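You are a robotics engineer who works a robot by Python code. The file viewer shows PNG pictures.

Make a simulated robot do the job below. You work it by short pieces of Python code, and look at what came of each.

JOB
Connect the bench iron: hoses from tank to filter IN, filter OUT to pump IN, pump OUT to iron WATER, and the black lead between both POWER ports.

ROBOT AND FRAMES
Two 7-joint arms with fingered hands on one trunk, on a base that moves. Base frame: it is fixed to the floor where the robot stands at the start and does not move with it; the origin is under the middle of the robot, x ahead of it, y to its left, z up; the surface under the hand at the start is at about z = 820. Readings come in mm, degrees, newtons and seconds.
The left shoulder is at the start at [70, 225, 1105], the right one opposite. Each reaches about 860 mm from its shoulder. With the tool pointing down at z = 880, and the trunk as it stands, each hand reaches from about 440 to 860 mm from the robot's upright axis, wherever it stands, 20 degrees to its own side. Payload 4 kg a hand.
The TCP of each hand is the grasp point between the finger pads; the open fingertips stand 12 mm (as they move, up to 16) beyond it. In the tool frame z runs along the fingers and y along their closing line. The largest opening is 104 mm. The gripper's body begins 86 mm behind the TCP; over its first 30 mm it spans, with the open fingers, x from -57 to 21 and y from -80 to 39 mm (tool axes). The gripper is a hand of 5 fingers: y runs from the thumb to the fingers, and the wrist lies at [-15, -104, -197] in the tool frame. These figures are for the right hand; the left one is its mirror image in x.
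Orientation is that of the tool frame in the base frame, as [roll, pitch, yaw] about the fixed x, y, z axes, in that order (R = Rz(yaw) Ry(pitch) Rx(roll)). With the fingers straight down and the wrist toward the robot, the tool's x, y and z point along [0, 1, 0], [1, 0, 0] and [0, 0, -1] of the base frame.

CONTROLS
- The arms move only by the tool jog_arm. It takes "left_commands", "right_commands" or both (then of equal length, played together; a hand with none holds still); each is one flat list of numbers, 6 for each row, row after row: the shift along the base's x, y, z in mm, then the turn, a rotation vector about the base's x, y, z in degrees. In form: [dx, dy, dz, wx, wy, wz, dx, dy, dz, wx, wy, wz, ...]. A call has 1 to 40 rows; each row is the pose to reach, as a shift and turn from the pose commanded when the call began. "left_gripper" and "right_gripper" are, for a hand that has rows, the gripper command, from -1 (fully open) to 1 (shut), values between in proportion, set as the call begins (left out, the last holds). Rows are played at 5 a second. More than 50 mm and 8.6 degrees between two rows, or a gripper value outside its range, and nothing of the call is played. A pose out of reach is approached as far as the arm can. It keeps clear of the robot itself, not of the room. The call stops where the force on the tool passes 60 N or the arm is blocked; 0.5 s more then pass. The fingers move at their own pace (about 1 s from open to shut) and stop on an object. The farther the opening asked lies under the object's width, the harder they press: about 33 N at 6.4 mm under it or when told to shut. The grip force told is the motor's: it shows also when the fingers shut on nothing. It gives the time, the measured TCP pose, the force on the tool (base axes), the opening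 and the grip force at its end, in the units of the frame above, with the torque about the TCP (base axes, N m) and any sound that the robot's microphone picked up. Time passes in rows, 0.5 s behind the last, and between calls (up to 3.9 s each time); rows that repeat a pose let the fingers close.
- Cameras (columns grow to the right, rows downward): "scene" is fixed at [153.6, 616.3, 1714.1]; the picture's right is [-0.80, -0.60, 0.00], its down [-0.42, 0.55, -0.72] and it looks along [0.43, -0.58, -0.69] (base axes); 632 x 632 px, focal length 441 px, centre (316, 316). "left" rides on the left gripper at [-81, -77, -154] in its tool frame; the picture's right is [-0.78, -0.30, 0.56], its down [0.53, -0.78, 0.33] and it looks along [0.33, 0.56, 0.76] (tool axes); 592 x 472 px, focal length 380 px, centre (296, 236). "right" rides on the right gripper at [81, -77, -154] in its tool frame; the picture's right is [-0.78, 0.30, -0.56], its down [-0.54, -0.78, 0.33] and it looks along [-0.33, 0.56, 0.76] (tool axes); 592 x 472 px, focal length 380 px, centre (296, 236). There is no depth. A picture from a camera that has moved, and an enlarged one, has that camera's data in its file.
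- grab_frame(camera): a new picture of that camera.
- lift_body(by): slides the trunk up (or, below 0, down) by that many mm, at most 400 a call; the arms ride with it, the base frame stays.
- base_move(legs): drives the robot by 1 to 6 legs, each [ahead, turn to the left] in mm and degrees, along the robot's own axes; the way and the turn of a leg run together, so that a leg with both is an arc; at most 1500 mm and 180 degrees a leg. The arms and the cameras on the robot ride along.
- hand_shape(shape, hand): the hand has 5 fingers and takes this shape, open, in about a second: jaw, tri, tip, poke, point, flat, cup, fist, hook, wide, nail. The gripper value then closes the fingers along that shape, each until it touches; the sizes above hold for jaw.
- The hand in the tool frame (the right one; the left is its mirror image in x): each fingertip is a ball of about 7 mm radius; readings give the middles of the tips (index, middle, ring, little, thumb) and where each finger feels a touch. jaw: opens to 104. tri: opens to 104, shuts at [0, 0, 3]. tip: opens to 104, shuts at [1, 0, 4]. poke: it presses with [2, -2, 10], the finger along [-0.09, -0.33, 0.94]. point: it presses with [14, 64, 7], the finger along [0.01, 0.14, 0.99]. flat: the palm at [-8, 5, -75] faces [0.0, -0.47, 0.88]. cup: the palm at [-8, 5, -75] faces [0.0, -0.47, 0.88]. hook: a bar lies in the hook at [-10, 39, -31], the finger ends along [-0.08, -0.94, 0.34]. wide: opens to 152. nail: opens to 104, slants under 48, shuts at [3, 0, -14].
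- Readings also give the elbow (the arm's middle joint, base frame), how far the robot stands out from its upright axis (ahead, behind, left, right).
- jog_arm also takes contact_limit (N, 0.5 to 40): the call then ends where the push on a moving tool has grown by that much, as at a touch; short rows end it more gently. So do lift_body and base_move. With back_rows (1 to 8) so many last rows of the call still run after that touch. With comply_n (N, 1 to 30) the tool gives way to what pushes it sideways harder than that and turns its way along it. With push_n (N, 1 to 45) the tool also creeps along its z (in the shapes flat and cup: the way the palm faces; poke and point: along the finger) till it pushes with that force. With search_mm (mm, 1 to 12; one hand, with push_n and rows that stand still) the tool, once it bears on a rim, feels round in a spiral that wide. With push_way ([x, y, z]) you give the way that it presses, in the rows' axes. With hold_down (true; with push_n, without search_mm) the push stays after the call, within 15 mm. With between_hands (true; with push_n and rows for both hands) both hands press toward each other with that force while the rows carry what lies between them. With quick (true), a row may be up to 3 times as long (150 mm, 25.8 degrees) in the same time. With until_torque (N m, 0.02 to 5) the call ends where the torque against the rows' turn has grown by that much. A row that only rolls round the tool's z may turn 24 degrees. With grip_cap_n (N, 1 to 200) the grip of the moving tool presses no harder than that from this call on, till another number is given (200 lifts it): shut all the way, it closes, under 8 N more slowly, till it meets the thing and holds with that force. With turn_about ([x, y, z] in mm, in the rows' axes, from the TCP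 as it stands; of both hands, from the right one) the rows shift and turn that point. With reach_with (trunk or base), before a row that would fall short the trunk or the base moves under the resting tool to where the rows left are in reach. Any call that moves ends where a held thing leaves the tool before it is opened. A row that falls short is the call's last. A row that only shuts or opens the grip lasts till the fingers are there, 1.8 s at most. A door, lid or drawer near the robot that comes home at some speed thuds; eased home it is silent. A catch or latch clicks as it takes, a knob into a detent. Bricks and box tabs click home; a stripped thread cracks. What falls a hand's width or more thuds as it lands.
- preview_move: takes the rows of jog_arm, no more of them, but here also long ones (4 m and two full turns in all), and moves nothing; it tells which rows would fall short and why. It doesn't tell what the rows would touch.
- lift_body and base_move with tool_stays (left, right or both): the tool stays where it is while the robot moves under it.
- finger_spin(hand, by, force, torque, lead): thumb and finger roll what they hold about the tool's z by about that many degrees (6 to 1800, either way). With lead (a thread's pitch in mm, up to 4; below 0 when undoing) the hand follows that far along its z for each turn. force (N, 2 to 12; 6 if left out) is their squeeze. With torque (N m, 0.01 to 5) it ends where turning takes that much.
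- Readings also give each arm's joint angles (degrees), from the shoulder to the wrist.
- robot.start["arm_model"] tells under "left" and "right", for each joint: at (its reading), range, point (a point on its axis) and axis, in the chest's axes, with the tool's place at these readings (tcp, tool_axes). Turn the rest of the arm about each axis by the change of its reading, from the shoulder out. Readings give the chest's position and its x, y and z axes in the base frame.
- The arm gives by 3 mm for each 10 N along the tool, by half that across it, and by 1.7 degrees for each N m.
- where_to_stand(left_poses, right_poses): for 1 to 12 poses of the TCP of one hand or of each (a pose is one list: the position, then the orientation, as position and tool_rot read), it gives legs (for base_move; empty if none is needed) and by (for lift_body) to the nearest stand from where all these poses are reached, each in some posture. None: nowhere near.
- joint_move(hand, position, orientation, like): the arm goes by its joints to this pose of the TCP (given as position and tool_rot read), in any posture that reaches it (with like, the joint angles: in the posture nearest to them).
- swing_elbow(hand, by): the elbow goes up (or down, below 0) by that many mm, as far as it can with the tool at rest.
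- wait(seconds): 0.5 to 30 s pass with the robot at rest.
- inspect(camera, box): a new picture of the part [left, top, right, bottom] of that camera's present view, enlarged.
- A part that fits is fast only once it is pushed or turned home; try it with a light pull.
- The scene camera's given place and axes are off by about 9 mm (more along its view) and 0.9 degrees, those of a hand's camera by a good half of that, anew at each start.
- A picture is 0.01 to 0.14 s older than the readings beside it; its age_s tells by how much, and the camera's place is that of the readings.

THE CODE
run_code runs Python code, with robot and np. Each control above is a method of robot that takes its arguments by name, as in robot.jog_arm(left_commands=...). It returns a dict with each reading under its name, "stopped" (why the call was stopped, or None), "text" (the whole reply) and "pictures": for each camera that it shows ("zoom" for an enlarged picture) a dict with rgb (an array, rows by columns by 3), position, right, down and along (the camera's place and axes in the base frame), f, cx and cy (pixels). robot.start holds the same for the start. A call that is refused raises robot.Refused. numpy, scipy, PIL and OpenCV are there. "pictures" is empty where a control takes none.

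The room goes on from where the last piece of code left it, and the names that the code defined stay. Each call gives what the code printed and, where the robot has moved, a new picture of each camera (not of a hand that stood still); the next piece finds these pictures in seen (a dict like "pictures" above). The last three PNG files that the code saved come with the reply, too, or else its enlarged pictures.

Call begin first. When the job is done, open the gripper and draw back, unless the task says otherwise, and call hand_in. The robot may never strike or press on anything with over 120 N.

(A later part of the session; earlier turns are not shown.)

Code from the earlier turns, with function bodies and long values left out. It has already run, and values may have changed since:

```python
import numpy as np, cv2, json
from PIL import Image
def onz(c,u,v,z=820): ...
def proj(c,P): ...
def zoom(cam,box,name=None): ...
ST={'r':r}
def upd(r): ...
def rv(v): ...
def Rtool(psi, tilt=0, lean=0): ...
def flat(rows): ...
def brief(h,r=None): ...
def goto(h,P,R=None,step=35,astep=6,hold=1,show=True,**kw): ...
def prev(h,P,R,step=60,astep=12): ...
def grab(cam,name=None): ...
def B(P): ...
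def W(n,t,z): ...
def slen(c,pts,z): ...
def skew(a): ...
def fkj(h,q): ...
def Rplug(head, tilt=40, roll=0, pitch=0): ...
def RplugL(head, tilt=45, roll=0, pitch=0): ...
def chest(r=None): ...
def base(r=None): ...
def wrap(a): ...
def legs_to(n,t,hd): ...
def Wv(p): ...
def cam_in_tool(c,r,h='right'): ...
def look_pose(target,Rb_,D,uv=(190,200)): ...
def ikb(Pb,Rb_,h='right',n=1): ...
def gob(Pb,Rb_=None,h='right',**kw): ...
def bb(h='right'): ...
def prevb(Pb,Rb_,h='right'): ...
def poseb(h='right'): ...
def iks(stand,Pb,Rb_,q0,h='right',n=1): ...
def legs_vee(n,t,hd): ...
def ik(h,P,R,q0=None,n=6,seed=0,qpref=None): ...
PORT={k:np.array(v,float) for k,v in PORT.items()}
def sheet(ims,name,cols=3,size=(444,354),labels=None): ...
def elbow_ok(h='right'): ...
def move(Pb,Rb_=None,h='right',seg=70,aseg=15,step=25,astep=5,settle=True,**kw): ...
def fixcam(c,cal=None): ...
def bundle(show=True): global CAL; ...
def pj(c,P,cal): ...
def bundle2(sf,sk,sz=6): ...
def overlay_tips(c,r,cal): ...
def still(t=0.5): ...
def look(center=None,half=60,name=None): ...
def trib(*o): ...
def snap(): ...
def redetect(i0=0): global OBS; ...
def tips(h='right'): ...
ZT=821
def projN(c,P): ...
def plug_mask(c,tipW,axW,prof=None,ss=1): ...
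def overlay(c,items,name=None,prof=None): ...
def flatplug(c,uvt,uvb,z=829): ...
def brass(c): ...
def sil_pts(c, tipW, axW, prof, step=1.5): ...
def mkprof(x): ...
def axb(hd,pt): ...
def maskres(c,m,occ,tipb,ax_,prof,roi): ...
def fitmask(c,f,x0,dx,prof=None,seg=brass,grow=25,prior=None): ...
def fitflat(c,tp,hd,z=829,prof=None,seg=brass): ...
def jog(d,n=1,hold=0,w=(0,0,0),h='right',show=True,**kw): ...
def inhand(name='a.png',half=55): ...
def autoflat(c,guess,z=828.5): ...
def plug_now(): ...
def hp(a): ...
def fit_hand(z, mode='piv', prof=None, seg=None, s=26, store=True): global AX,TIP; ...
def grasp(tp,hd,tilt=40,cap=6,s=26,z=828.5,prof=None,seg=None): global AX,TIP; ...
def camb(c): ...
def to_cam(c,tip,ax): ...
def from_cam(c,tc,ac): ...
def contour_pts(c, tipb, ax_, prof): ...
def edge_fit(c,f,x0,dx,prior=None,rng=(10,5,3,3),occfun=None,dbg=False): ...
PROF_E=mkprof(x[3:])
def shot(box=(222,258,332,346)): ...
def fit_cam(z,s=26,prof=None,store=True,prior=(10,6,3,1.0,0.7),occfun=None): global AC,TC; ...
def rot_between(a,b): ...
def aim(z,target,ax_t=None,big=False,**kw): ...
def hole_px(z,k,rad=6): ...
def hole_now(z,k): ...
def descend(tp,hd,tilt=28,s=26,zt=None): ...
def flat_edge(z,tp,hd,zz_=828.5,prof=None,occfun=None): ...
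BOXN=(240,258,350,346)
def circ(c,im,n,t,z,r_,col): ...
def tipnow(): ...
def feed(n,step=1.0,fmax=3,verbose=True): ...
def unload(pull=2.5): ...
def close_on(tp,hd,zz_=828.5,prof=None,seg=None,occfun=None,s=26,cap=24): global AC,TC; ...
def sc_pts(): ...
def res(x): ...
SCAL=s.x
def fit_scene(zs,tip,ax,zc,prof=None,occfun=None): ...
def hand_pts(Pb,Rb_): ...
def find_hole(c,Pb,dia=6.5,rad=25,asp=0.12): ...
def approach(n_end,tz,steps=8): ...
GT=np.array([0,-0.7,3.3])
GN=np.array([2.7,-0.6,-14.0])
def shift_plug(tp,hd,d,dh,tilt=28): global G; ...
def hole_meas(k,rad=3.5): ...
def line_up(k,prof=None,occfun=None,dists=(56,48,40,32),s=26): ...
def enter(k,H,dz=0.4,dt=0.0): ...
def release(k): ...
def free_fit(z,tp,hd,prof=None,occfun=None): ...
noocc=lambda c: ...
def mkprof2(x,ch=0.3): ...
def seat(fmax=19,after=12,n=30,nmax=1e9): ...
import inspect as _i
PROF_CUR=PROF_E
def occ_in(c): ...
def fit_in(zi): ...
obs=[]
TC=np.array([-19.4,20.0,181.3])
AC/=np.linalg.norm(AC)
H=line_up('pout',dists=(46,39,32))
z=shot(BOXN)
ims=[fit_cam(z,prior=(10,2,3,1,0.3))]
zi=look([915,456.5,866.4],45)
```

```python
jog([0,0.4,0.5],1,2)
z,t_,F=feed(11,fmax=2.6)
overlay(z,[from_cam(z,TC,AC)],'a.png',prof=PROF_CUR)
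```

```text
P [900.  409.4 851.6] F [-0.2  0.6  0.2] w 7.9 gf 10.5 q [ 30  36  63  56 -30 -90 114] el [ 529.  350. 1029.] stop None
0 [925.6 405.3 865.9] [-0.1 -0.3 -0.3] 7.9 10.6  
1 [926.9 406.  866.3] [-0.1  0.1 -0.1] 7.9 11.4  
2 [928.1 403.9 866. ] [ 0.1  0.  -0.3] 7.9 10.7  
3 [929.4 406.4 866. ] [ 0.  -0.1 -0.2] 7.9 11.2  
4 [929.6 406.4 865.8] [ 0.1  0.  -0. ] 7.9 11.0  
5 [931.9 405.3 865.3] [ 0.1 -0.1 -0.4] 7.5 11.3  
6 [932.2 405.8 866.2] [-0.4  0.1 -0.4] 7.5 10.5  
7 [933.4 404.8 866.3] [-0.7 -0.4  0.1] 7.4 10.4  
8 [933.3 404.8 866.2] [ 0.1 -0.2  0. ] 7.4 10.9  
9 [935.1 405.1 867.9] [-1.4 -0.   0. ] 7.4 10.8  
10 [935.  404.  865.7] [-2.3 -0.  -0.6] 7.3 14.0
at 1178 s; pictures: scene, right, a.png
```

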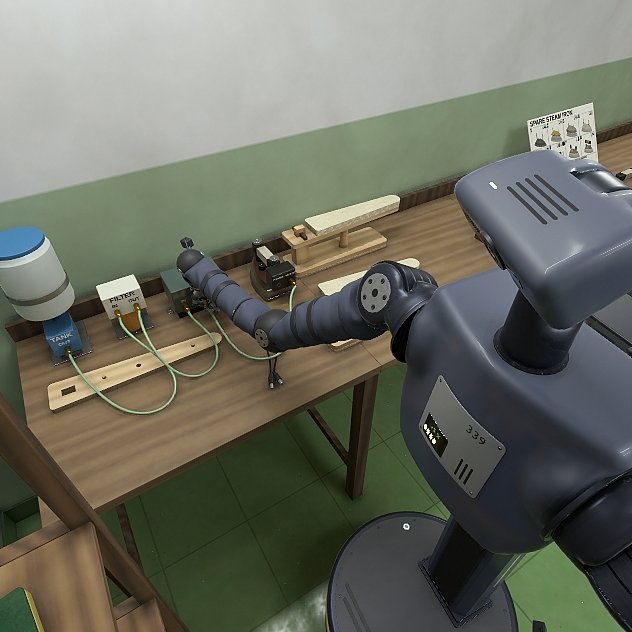

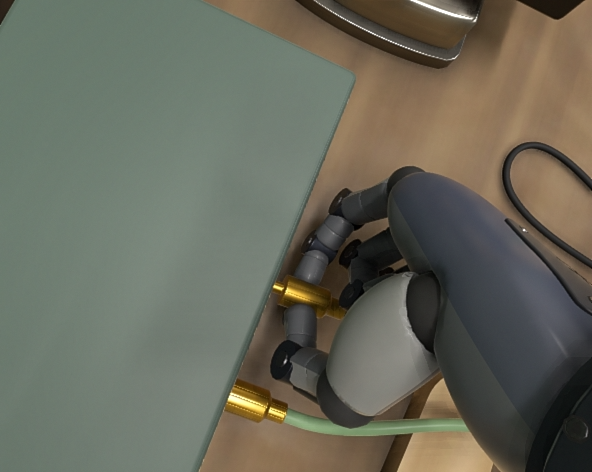

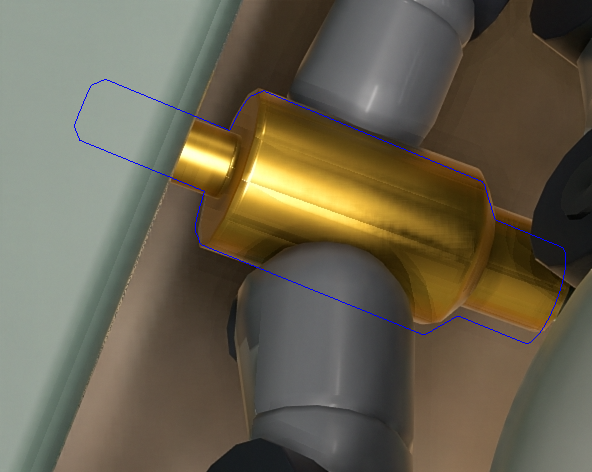

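```python
z,sn=seat(n=24);print(sn)
overlay(z,[from_cam(z,TC,AC)],'a.png',prof=PROF_CUR)
```

```text
0 [936.8 405.  867.3] [-3.4 -0.5 -0.6] 7.7 23.9  
1 [936.8 405.2 867.2] [-2.6 -0.  -0.7] 7.5 23.9  
2 [937.4 406.  865.2] [-4.2 -0.2 -0.5] 7.5 24.0  
3 [939.4 404.  866.9] [-2.9 -0.1 -0.2] 7.3 23.6  
4 [939.4 404.  866.9] [-3.2 -0.4 -0.7] 7.3 24.1  
5 [940.1 404.9 866.4] [-4.5 -0.1 -0.2] 7.3 24.1  
6 [940.5 404.7 865.3] [-6.7 -0.5 -0.4] 7.4 24.1  
7 [940.8 403.9 866.5] [-8.1 -1.   0.3] 7.8 24.2  
8 [941.1 404.  866.6] [-8.6 -1.  -0.3] 7.8 23.8  
9 [943.7 404.8 866.9] [-9.9 -1.1 -0.4] 7.9 23.9  
10 [944.1 404.8 867. ] [-10.1  -0.8  -0.2] 7.9 23.7  
11 [942.6 405.7 866.3] [-11.7  -1.5   0.4] 8.3 24.4  
12 [942.7 405.5 866.3] [-12.4  -0.8   0.1] 8.4 23.9  
13 [946.7 405.2 865.2] [-9.1  0.1  0.2] 8.4 24.4  ['heard: snap']
14 [947.  405.2 865.8] [-10.4  -0.4  -0.3] 8.5 23.9  
15 [947.  405.3 865.5] [-11.3  -0.5  -0.3] 8.5 24.1  
16 [947.7 405.6 866.1] [-13.   -0.3   0.5] 8.5 24.2  
True
at 1194 s; pictures: scene, right, a.png
```

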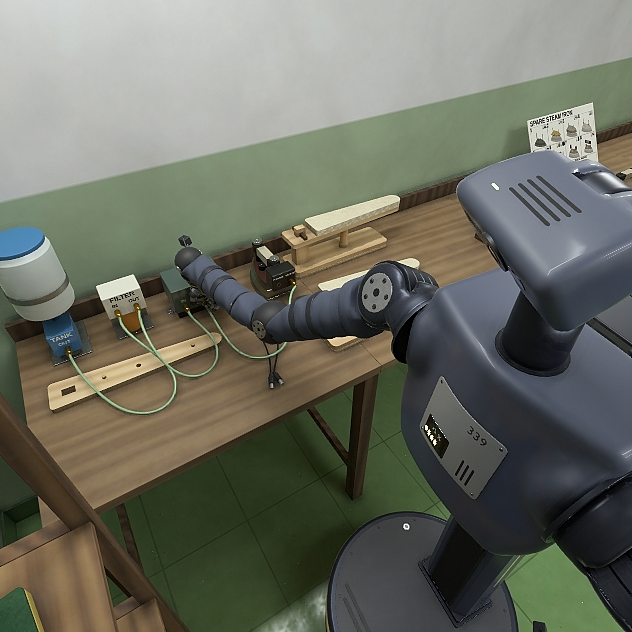

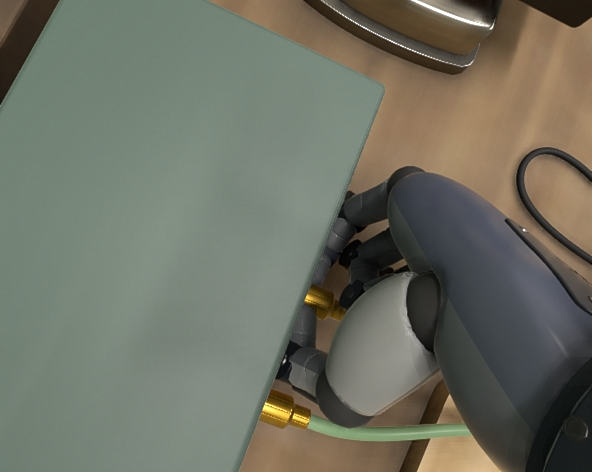

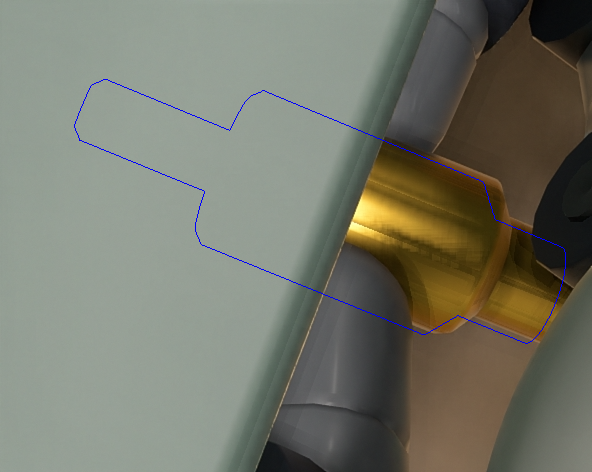

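```python
z=unload()
r=jog([1,0,0],1,1,show=False)
r=jog([0,0,0],1,5,right_gripper=0.48);print(r.get('right_touch'))
r=jog([-15,-8,32],6,1,contact_limit=4)
if not r['stopped']: r=jog([-35,-5,25],5,1,contact_limit=4)
z=look(PORT['pout']-[15,-20,0],70,'a.png')
```

```text
back -3.0 [946.1 405.3 866.4] [-9.2 -0.   0.5]  
back -3.0 [945.5 405.2 865.9] [-3.5  1.3  0.1]  
back -2.4 [945.6 403.8 867.5] [1.  2.2 0.8]  
back -0.7 [945.4 403.9 867.4] [2.7 2.2 0.8]  
P [917.7 406.8 851.8] F [0.4 0.6 0.1] w 27.5 gf 0.0 q [ 32  40  62  48 -30 -86 114] el [ 545.  346. 1048.] stop None
None
P [902.6 400.3 881.6] F [-0.1 -0.   0.1] w 27.5 gf 0.0 q [ 31  37  63  59 -30 -94 111] el [ 534.  349. 1031.] stop None
P [869.3 394.5 907.5] F [-1.2 -0.4  0. ] w 27.5 gf 0.1 q [  29   32   63   74  -30 -102  107] el [ 508.  350. 1013.] stop None
at 1205 s; pictures: scene, right, a.png
```

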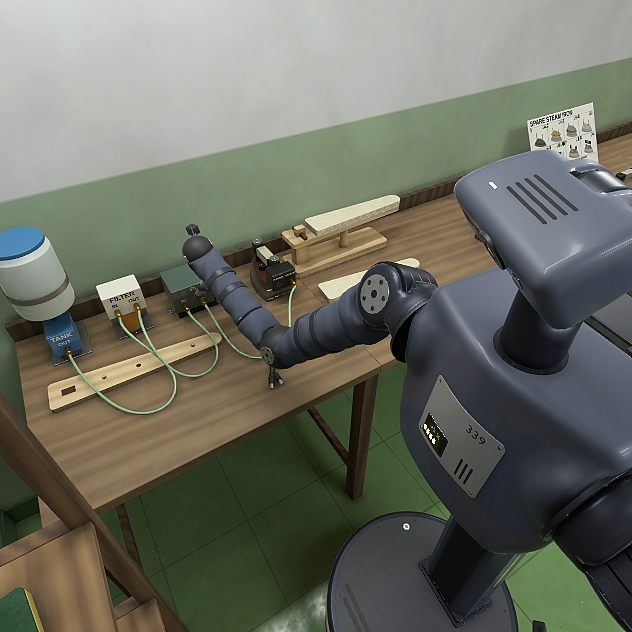

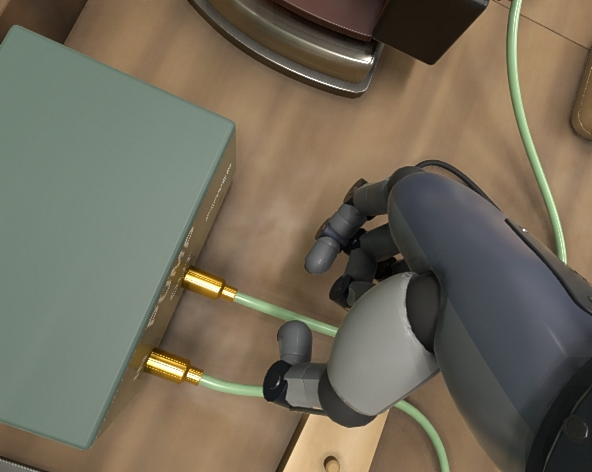

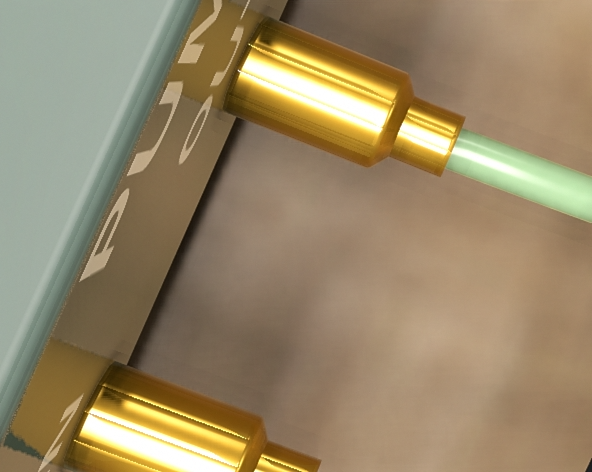

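```python
ok=move([780,400,990],Rplug(10,20,20),step=20,astep=4,contact_limit=6)
ok=ok and move([660,420,1010],Rplug(25,20,15),step=20,astep=4)
if ok:
    r=upd(robot.base_move(legs=[[-150,0]],tool_stays='right'));print(r['stopped']);bb();print(base())
    ok=move([590,400,1010],Rplug(35,20,10),step=20,astep=4)
c1=look();Image.fromarray(c1['rgb']).resize((1184,944),Image.LANCZOS).save('a.png')
```

```text
P [778.4 403.2 990. ] F [-0.3  0.3  0.2] w 27.5 gf 0.1 q [  37   18   62  102  -50 -110   81] el [ 446.  413. 1009.] stop None
P [ 658.9  418.1 1011. ] F [-0.6  0.3  0.3] w 27.5 gf 0.1 q [  40   -1   58  126  -63 -109   60] el [339. 451. 996.] stop None
None
P [ 659.4  419.8 1011.4] F [-0.5 -0.2 -0.3] w 27.5 gf 0.2 q [  50   -2   49  100  -68 -105   82] el [ 322.  344. 1042.] stop None
[62.1 40.4 84.1]
P [ 590.6  398.4 1009.3] F [-0.3 -0.2 -0. ] w 27.5 gf 0.0 q [  35   -4   34  115  -63 -115   76] el [300. 288. 987.] stop None
at 1219 s; pictures: scene, right, left, a.png
```

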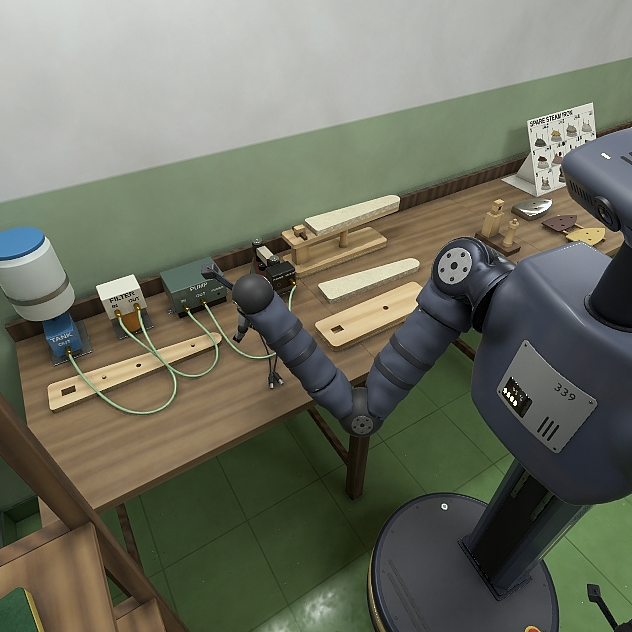

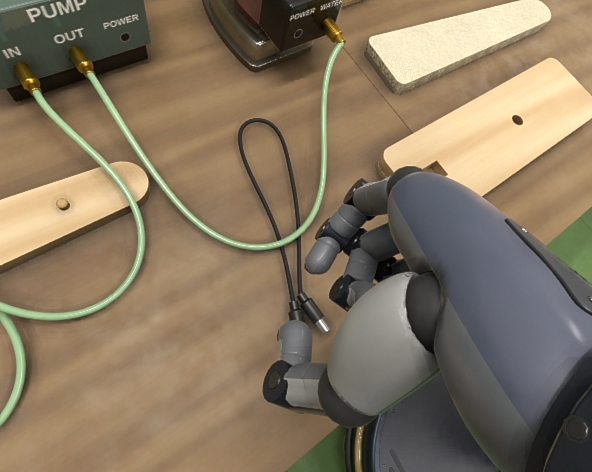

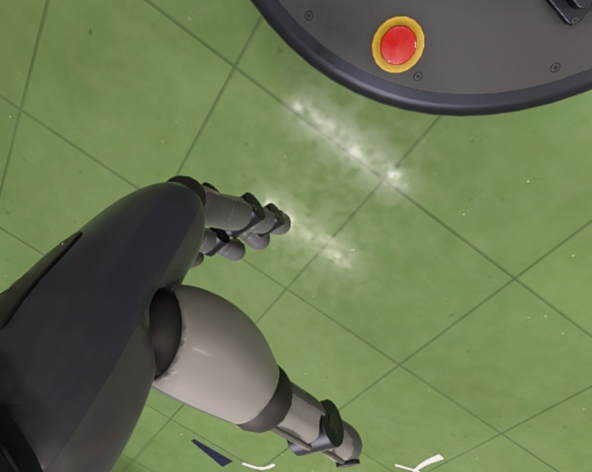

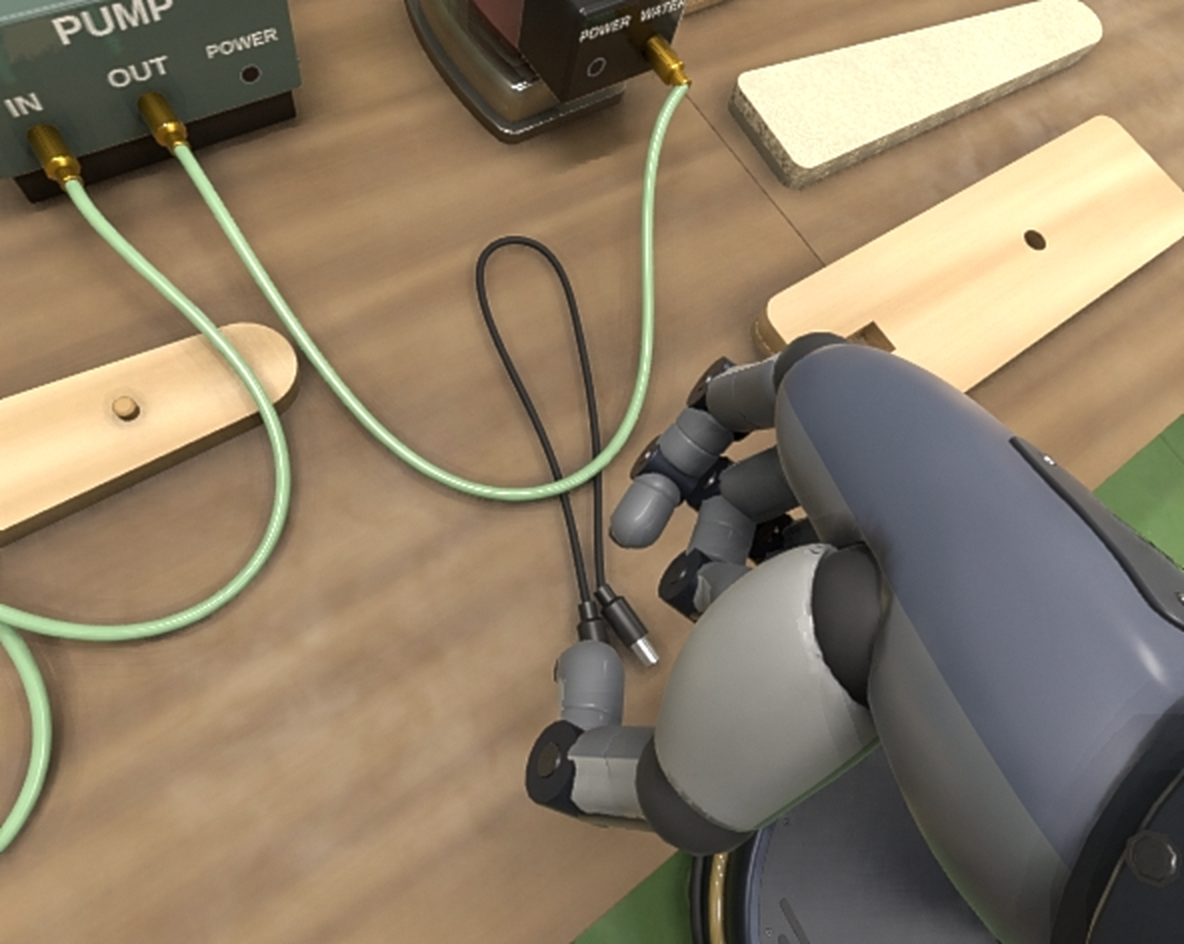

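```python
print(B(onz(c1,328,331,828.5)),B(onz(c1,302,296,828.5)),B(onz(c1,293,302,828.5)),B(onz(c1,258,120,823)),B(onz(c1,258,247,825)))
ok=move([540,400,915],Rplug(50,20,10),step=20,astep=4,contact_limit=5)
c2=look([575,345,828.5],70,'a.png')
```

```text
[559.4 335.2 828.5] [602.5 337.5 828.5] [602.5 348.9 828.5] [806.9 259.2 823. ] [670.4 346.8 825. ]
P [539.9 401.  914.1] F [-0.3  0.1 -0.3] w 27.5 gf 0.2 q [  12   -2   23  120  -40 -112   88] el [298. 175. 928.] stop None
at 1225 s; pictures: scene, right, a.png
```

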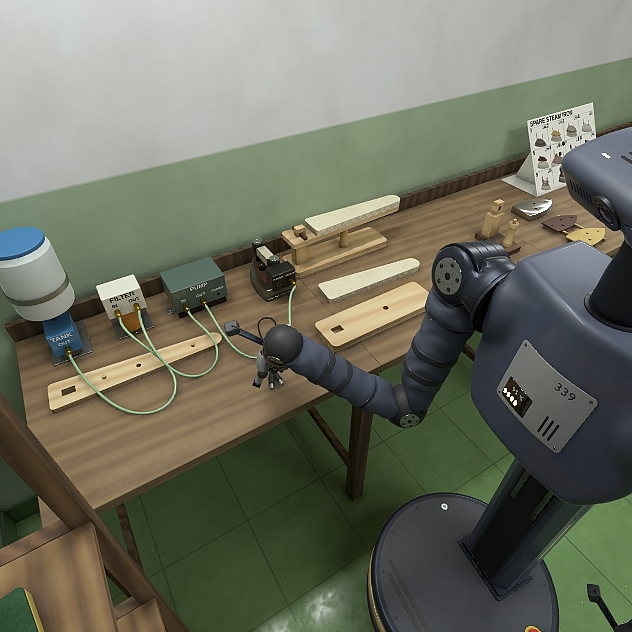

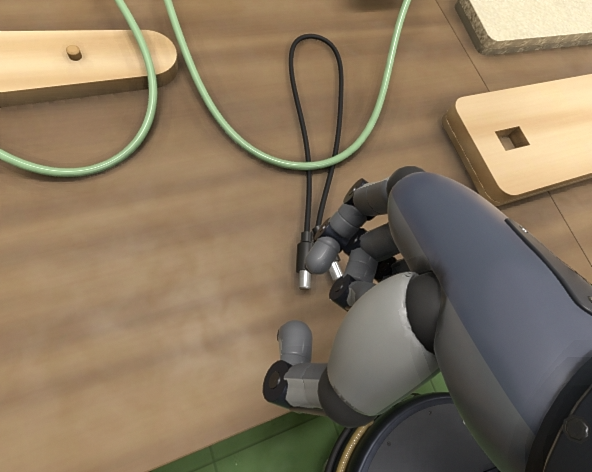

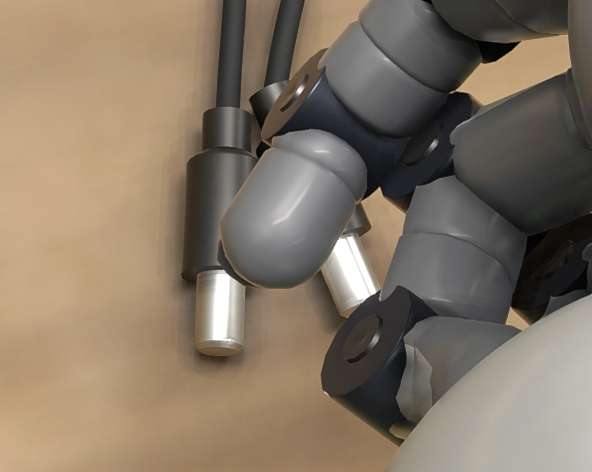

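```python
ok=move([545,345,915],Rplug(50,20,10),step=20,astep=4,contact_limit=5)
c2=look([577,350,828.5],60,'a.png')
```

```text
P [545.  344.8 914.3] F [-0.2 -0.5 -0.1] w 27.5 gf 0.0 q [   4   -1   27  129  -35 -114   86] el [302. 126. 916.] stop None
at 1229 s; pictures: scene, right, a.png
```

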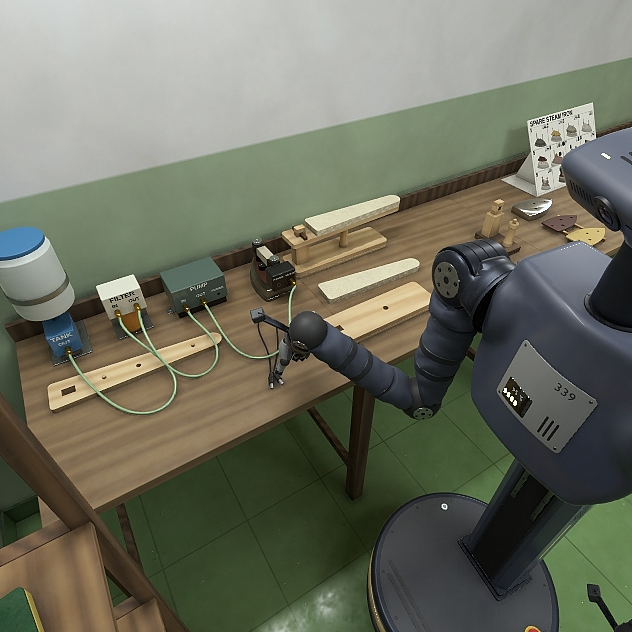

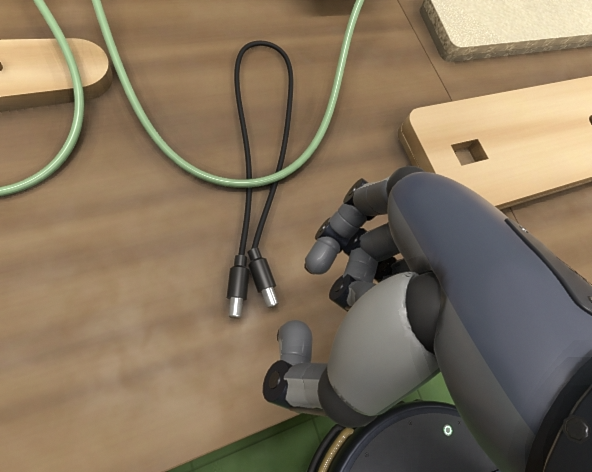

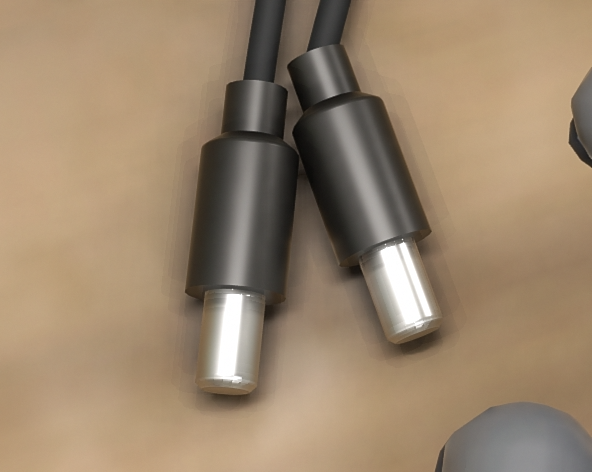

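```python
a1,d1,h1=flatplug(c2,(225,385),(257,84),828.5)
a2,d2,h2=flatplug(c2,(416,333),(316,58),828.5)
def profK(x):
    rp,lp,rb,lb,rt,lt=x
    return [(0,rp-0.9),(0.9,rp),(lp,rp),(lp,rb-0.3),(lp+0.3,rb),(lb,rb),(lb+2,rt+0.4),(lb+2,rt),(lt,rt)]
res=[];ims=[]
for a,h in [(a1,h1),(a2,h2)]:
    f=lambda x:(np.array([x[0],x[1],828.5]),axb(x[2],0),profK(x[3:]))
    x,e,n=edge_fit(c2,f,[a[0],a[1],h,4.3,14.4,7.4,35.5,4.66,44],[.15,.15,.4,.12,.15,.12,.15,.12,.15],occfun=noocc,rng=(8,5,3,3));print(np.round(x,2).tolist(),e,n);res.append(x)
    ims.append(overlay(c2,[f(x)[:2]],prof=profK(x[3:])))
sheet(ims,'a.png',cols=2,size=(592,472))
print(GT,GN,ZT);print(tips())
sc=fixcam(seen['scene'],SCAL)
for uv in [(145,413),(195,375),(176,385),(258,358),(218,365)]: print(uv,B(onz(sc,*uv,824)))
```

```text
tip [559.1 366.7 828.5] len 46.1 head 157.6
tip [557.8 337.5 828.5] len 45.5 head -178.0
[560.14, 366.07, 157.58, 4.38, 11.87, 7.24, 33.78, 4.59, 43.94] 0.02631195641860631 340
[559.04, 338.11, -179.04, 3.73, 12.42, 7.31, 34.13, 4.59, 44.32] 0.91743218168627 332
[ 0.  -0.7  3.3] [  2.7  -0.6 -14. ] 821
[[560.7 327.8 924.7]
 [532.4 324.4 955.2]
 [518.9 312.2 957.3]
 [510.2 301.7 960.5]
 [528.2 354.3 932.4]]
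(145, 413) [655.9 659.5 824. ]
(195, 375) [706.5 515.9 824. ]
(176, 385) [700.1 568.6 824. ]
(258, 358) [675.1 350.  824. ]
(218, 365) [707.7 451.7 824. ]
at 1229 s; pictures: a.png
```

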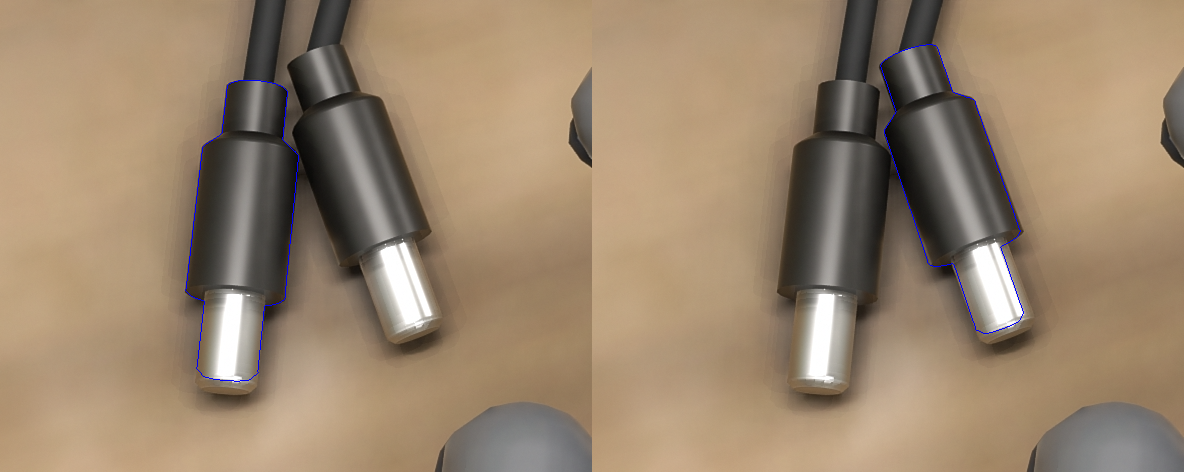

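```python
PROF_K=profK([4.4,14,7.25,35.9,4.59,46.05])
K1=(np.array([558.2,366.9,828.4]),157.6);K2=(np.array([557.4,337.8,828.4]),182.)
q=ST['r']['right_joint angles'];zt=chest()[0][2];print(zt,base())
for st in [(62,40,84),(55,-30,84),(48,-100,84),(90,-28,81)]:
    print(st)
    for P,hd in [([564,364,832],157.6),([564,364,900],157.6),([540,400,834],130),([545,480,834],100),([550,560,834],92)]:
        print('  ',P,hd,iks((*st,zt),P,Rplug(hd,28,0),q))
```

```text
1244.9 [62.1 40.5 84.1]
(62, 40, 84)
   [564, 364, 832] 157.6 (0.0, array([-23,  28,  38, 102,  67, -64,  -6]), 42, array([447., -28., 975.]))
   [564, 364, 900] 157.6 (0.0, array([-24,  32,  43, 110,  69, -71,   3]), 34, array([467., -30., 989.]))
   [540, 400, 834] 130 (0.0, array([-23,  20,  30, 115,  32, -57,  36]), 29, array([402., -28., 954.]))
   [545, 480, 834] 100 (0.0, array([ -5,  15,  14, 110,  -8, -69,  76]), 34, array([383.,  66., 927.]))
   [550, 560, 834] 92 (0.0, array([ 11,  12,   9,  94, -20, -72,  84]), 35, array([371., 158., 932.]))
(55, -30, 84)
   [564, 364, 832] 157.6 (0.0, array([-14,  36,  26,  94,  66, -58,   1]), 50, array([483., -50., 988.]))
   [564, 364, 900] 157.6 (0.0, array([-14,  40,  31, 102,  67, -66,   9]), 42, array([ 501.,  -52., 1003.]))
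   [540, 400, 834] 130 (0.0, array([-12,  26,  20, 106,  28, -57,  44]), 38, array([433., -40., 954.]))
   [545, 480, 834] 100 (0.0, array([  7,  16,  10,  97, -11, -69,  77]), 39, array([384.,  65., 933.]))
   [550, 560, 834] 92 (0.0, array([ 23,  12,   6,  77, -22, -68,  86]), 35, array([370., 154., 957.]))
(48, -100, 84)
   [564, 364, 832] 157.6 (0.0, array([  0,  40,  15,  83,  65, -56,   3]), 59, array([495., -56., 994.]))
   [564, 364, 900] 157.6 (0.0, array([  0,  44,  18,  91,  64, -63,  11]), 52, array([ 513.,  -58., 1012.]))
   [540, 400, 834] 130 (0.0, array([  2,  28,  12,  95,  25, -56,  46]), 49, array([442., -43., 957.]))
   [545, 480, 834] 100 (0.0, array([ 20,  15,   6,  81, -13, -65,  78]), 38, array([381.,  61., 953.]))
   [550, 560, 834] 92 (0.0, array([ 38,  11,   3,  55, -25, -61,  90]), 34, array([ 367.,  151., 1001.]))
(90, -28, 81)
   [564, 364, 832] 157.6 (0.0, array([-13,  37,  18,  99,  62, -56,   8]), 45, array([516., -64., 986.]))
   [564, 364, 900] 157.6 (0.0, array([-12,  40,  23, 107,  62, -64,  16]), 37, array([ 534.,  -63., 1000.]))
   [540, 400, 834] 130 (0.0, array([-10,  26,  12, 109,  21, -58,  50]), 35, array([463., -48., 950.]))
   [545, 480, 834] 100 (0.0, array([  8,  13,   2,  98, -15, -71,  81]), 36, array([409.,  60., 930.]))
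   [550, 560, 834] 92 (0.0, array([ 24,   9,  -2,  78, -24, -71,  91]), 32, array([398., 148., 956.]))
at 1229 s; pictures: none, as the robot has not moved
```

```python
ok=move([560,380,925],Rplug(60,24,5),step=20,astep=4,contact_limit=5)
r=upd(robot.base_move(legs=[[-100,0]],tool_stays='right'));print(r['stopped']);bb();print(base())
r=upd(robot.hand_shape(shape='tip',hand='right'));G=GT
ok=move([570,362,885],Rplug(157.6,28,0),step=20,astep=5,contact_limit=5,right_gripper=0.72)
print(tips())
c2=look([570,355,828.5],60,'a.png')
```

```text
P [560.4 380.  926.4] F [ 0.2  0.5 -0.4] w 27.5 gf 0.0 q [   4    3   22  126  -34 -107   83] el [319. 125. 915.] stop None
None
P [559.5 377.4 925.4] F [ 0.4  0.1 -0.2] w 27.5 gf 0.1 q [  19    4   18  107  -37 -104   88] el [328. 106. 940.] stop None
[ 51.8 -60.7  84. ]
P [569.1 363.3 885.6] F [ 0.3  0.3 -0. ] w 12.0 gf 0.1 q [ -5  37  28  95  62 -68   4] el [483. -40. 990.] stop None
[[571.9 376.6 882.6]
 [595.5 349.1 922.8]
 [611.1 338.2 922.9]
 [623.1 333.6 923.2]
 [562.3 348.9 882.9]]
at 1243 s; pictures: scene, right, left, a.png
```

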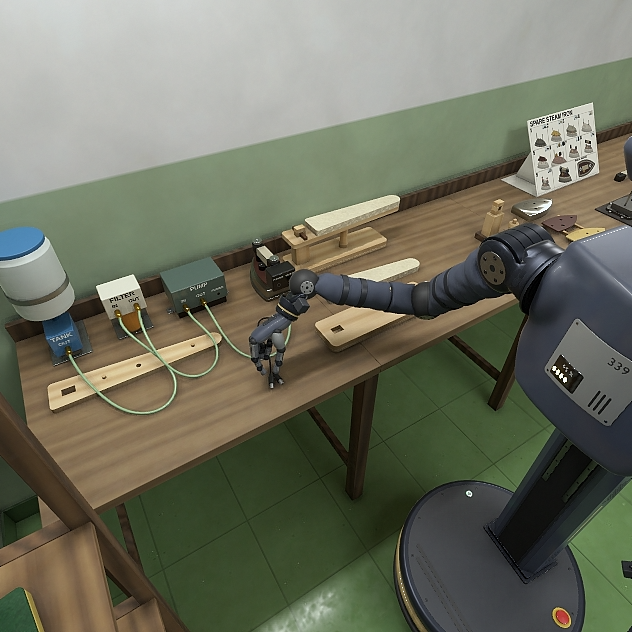

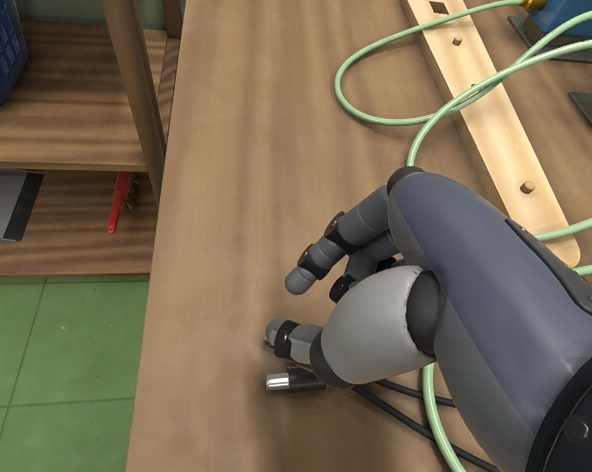

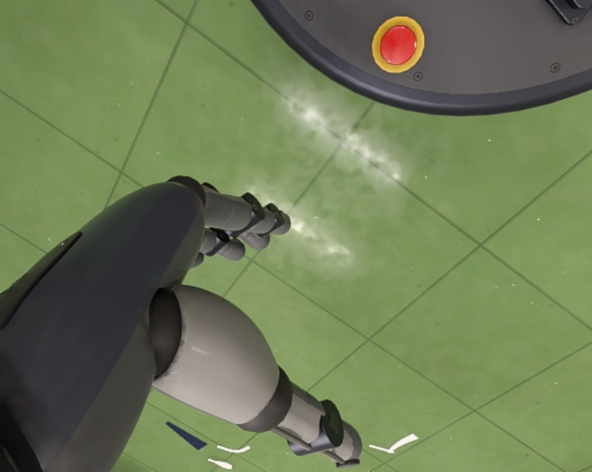

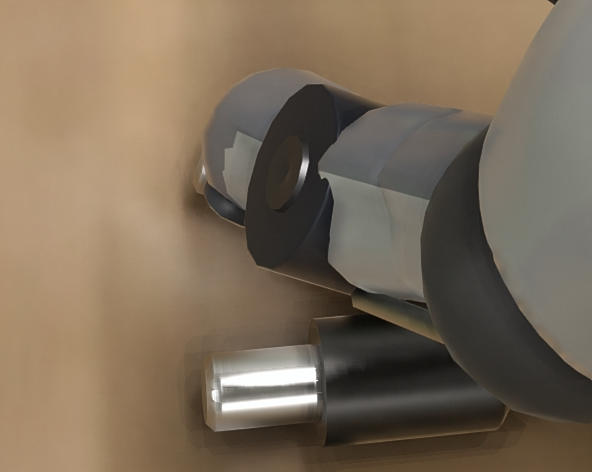

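```python
def midtip():
    T=tips();return (T[0]+T[4])/2
tp,hd=K1;R_=Rplug(hd,22,0);g=tp-axb(hd,0)*5.5+axb(hd-90,0)*1.3
P,R=poseb();Gm=R.T@(midtip()-P);print(Gm)
g[2]=828.5
r=gob(g+[0,0,16]-R_@Gm,R_,step=6,astep=3,hold=2,contact_limit=2)
print(tips()[[0,4]])
z=shot((215,230,375,358));overlay(z,[(K1[0],axb(K1[1],0)),(K2[0],axb(K2[1],0))],'a.png',prof=PROF_K)
```

```text
[ 0.2 -1.3  3.3]
P [566.5 365.  846.4] F [ 0.1 -0.3 -0.4] w 12.0 gf 0.0 q [ -6  35  24  94  55 -64   4] el [474. -43. 977.] stop None
[[569.6 378.1 843.2]
 [560.  350.5 843.6]]
at 1245 s; pictures: scene, right, a.png
```

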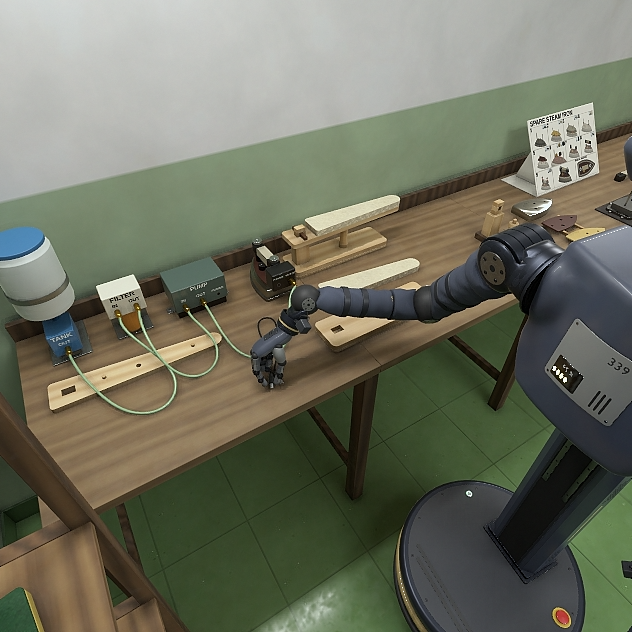

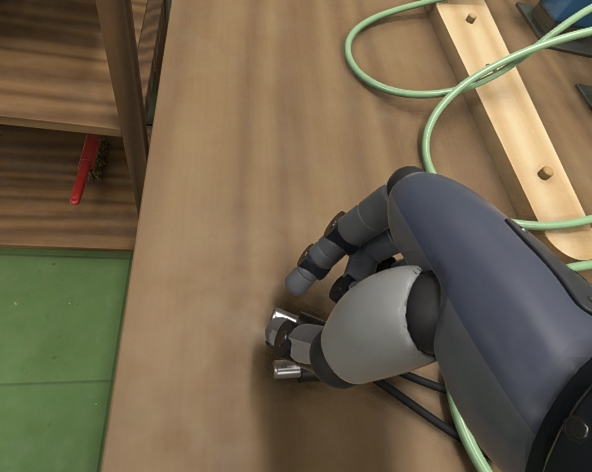

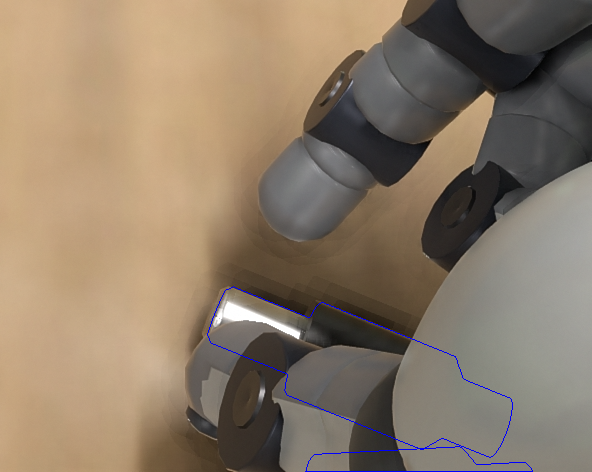

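```python
r=jog([-0.8,0.8,-8],5,1,contact_limit=2);print(r.get('right_touch'))
if not r['stopped']:
    r=jog([0,0,-10],9,0,contact_limit=1.8);print(r.get('right_touch'))
print(tips()[[0,4]])
z=shot((215,230,375,358));overlay(z,[(K1[0],axb(K1[1],0)),(K2[0],axb(K2[1],0))],'a.png',prof=PROF_K)
```

```text
P [564.9 366.7 838.2] F [ 0.2 -0.1  0.1] w 12.0 gf 0.0 q [ -5  34  23  93  55 -63   3] el [476. -42. 976.] stop None
None
P [566.1 367.2 832.9] F [ 0.4 -0.4 -0.7] w 14.6 gf 0.1 q [ -5  34  23  92  55 -62   2] el [470. -41. 974.] stop stopped in row 7 (right hand): the force on the tool changed by as much as was asked; the commanded pose now lies on the row's line, as far along as the tool got
None
[[569.2 380.3 829.7]
 [559.9 353.7 830. ]]
at 1249 s; pictures: scene, right, a.png
```

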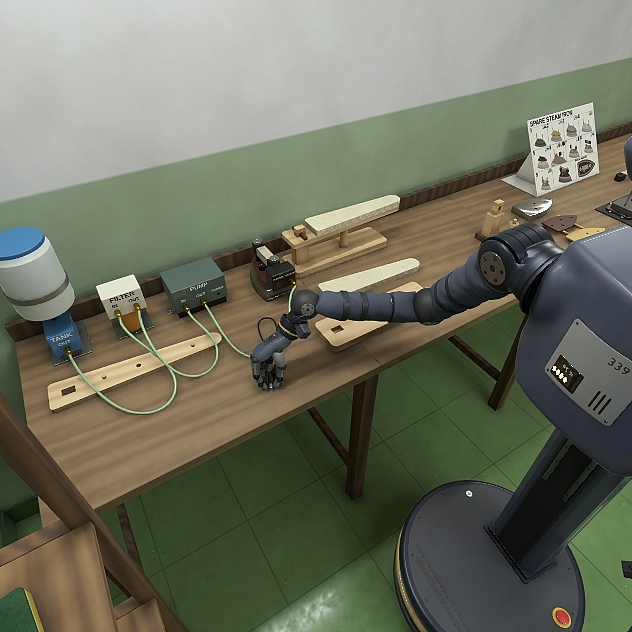

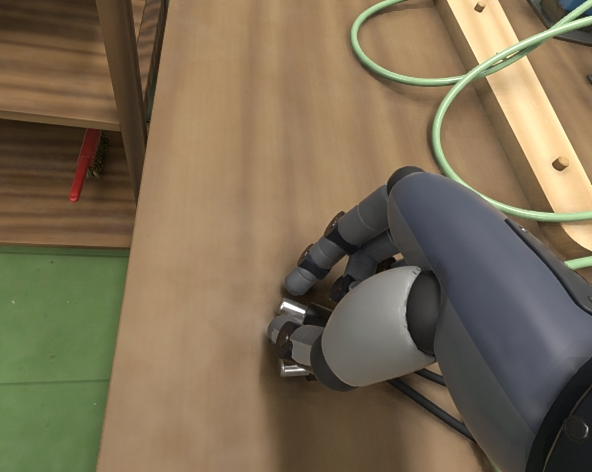

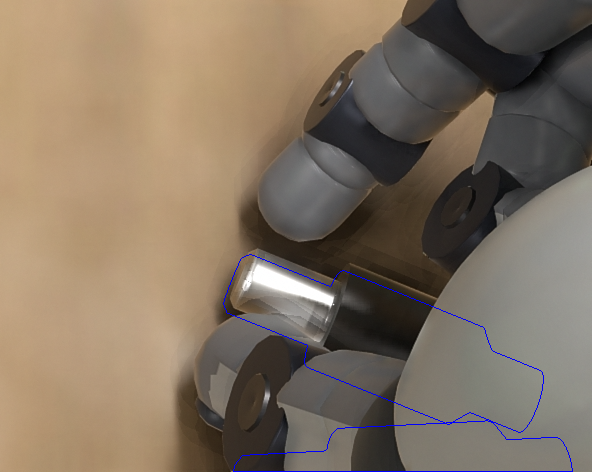

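```python
r=jog([0,0,0],1,8,right_gripper=1,grip_cap_n=5);print(r.get('right_touch'))
r=jog([0,0,2.5],2,0)
z0=shot((215,230,375,358))
r=jog([-22,42,0],12,2,w=[0,0,-25],contact_limit=4);print(r.get('right_touch'))
z1=shot((215,230,375,358));sheet([z0['rgb'],z1['rgb']],'a.png',cols=2,size=(592,472))
```

```text
P [564.8 366.6 833.6] F [-0.2  0.1  1. ] w 0.0 gf 4.9 q [ -5  34  23  92  55 -62   2] el [470. -41. 974.] stop None
[[-0.2, 2.8, 5.3], None, None, None, [-0.5, -5.2, 5.4]]
P [564.9 365.8 835.5] F [-0.2 -0.5  1.4] w 0.0 gf 4.5 q [ -5  34  23  93  55 -62   3] el [472. -45. 974.] stop None
P [543.4 408.3 836.9] F [ 0.1 -0.  -0.1] w 0.0 gf 5.2 q [  1  22  20 100  21 -65  34] el [412.  -9. 941.] stop None
[[0.6, 3.5, 6.3], None, None, None, [0.5, -4.7, 4.7]]
at 1257 s; pictures: scene, right, a.png
```

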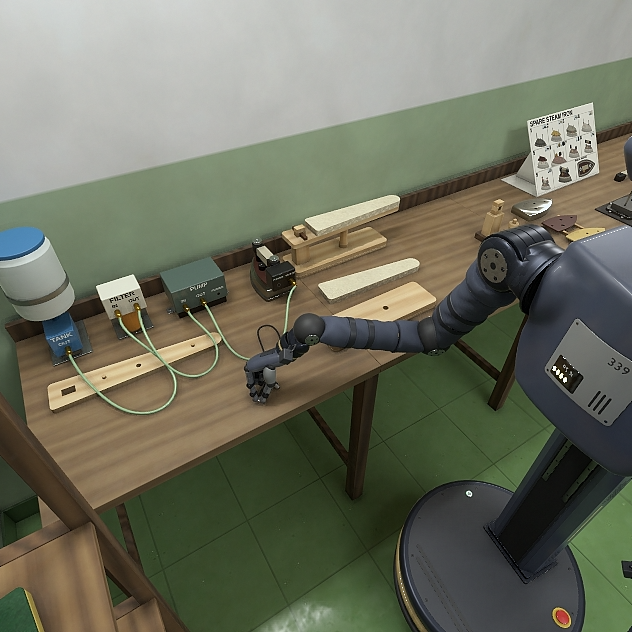

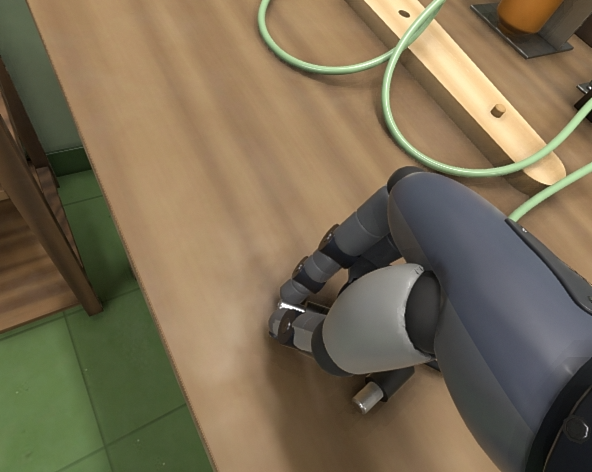

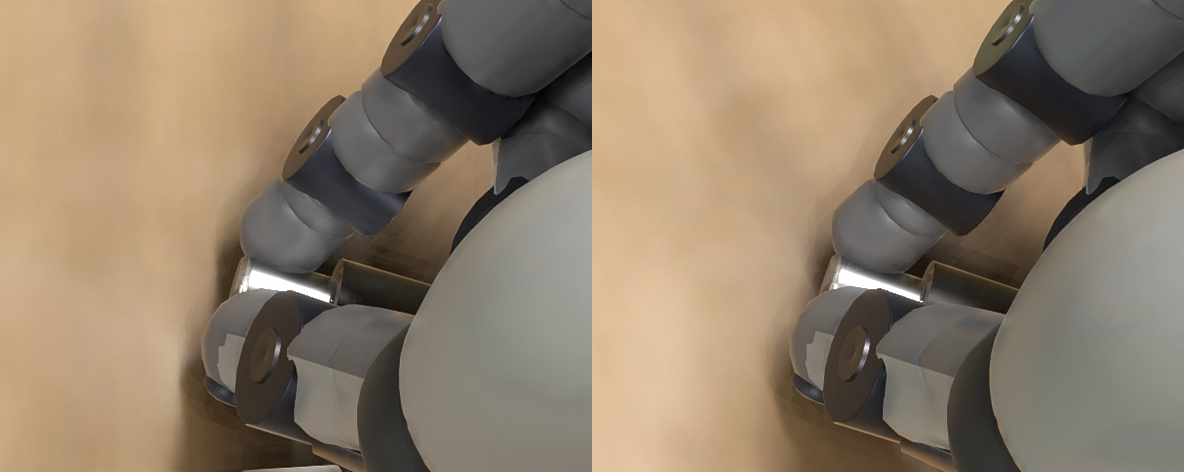

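```python
ok=move([532,480,837],Rplug(103,22,0),step=7,astep=3,contact_limit=4)
ok=ok and move([535,570,838],Rplug(90,22,0),step=7,astep=3,contact_limit=4)
print(ST['r'].get('right_touch'))
z1=shot((215,230,375,358));s1=zoom('scene',[170,280,340,450]);sheet([z1['rgb'],s1['rgb']],'a.png',cols=2,size=(632,560))
```

```text
P [533.6 479.5 836.5] F [ 0.2  0.3 -0.6] w 0.0 gf 5.4 q [ 16  12   9  90 -14 -72  69] el [364.  78. 941.] stop None
P [535.  570.  839.6] F [ 0.2 -0.1 -0.3] w 0.0 gf 5.5 q [ 35  12  -1  63 -23 -73  90] el [371. 179. 993.] stop None
[[0.6, 2.8, 6.4], None, None, None, [0.7, -4.5, 5.4]]
at 1266 s; pictures: scene, right, a.png
```

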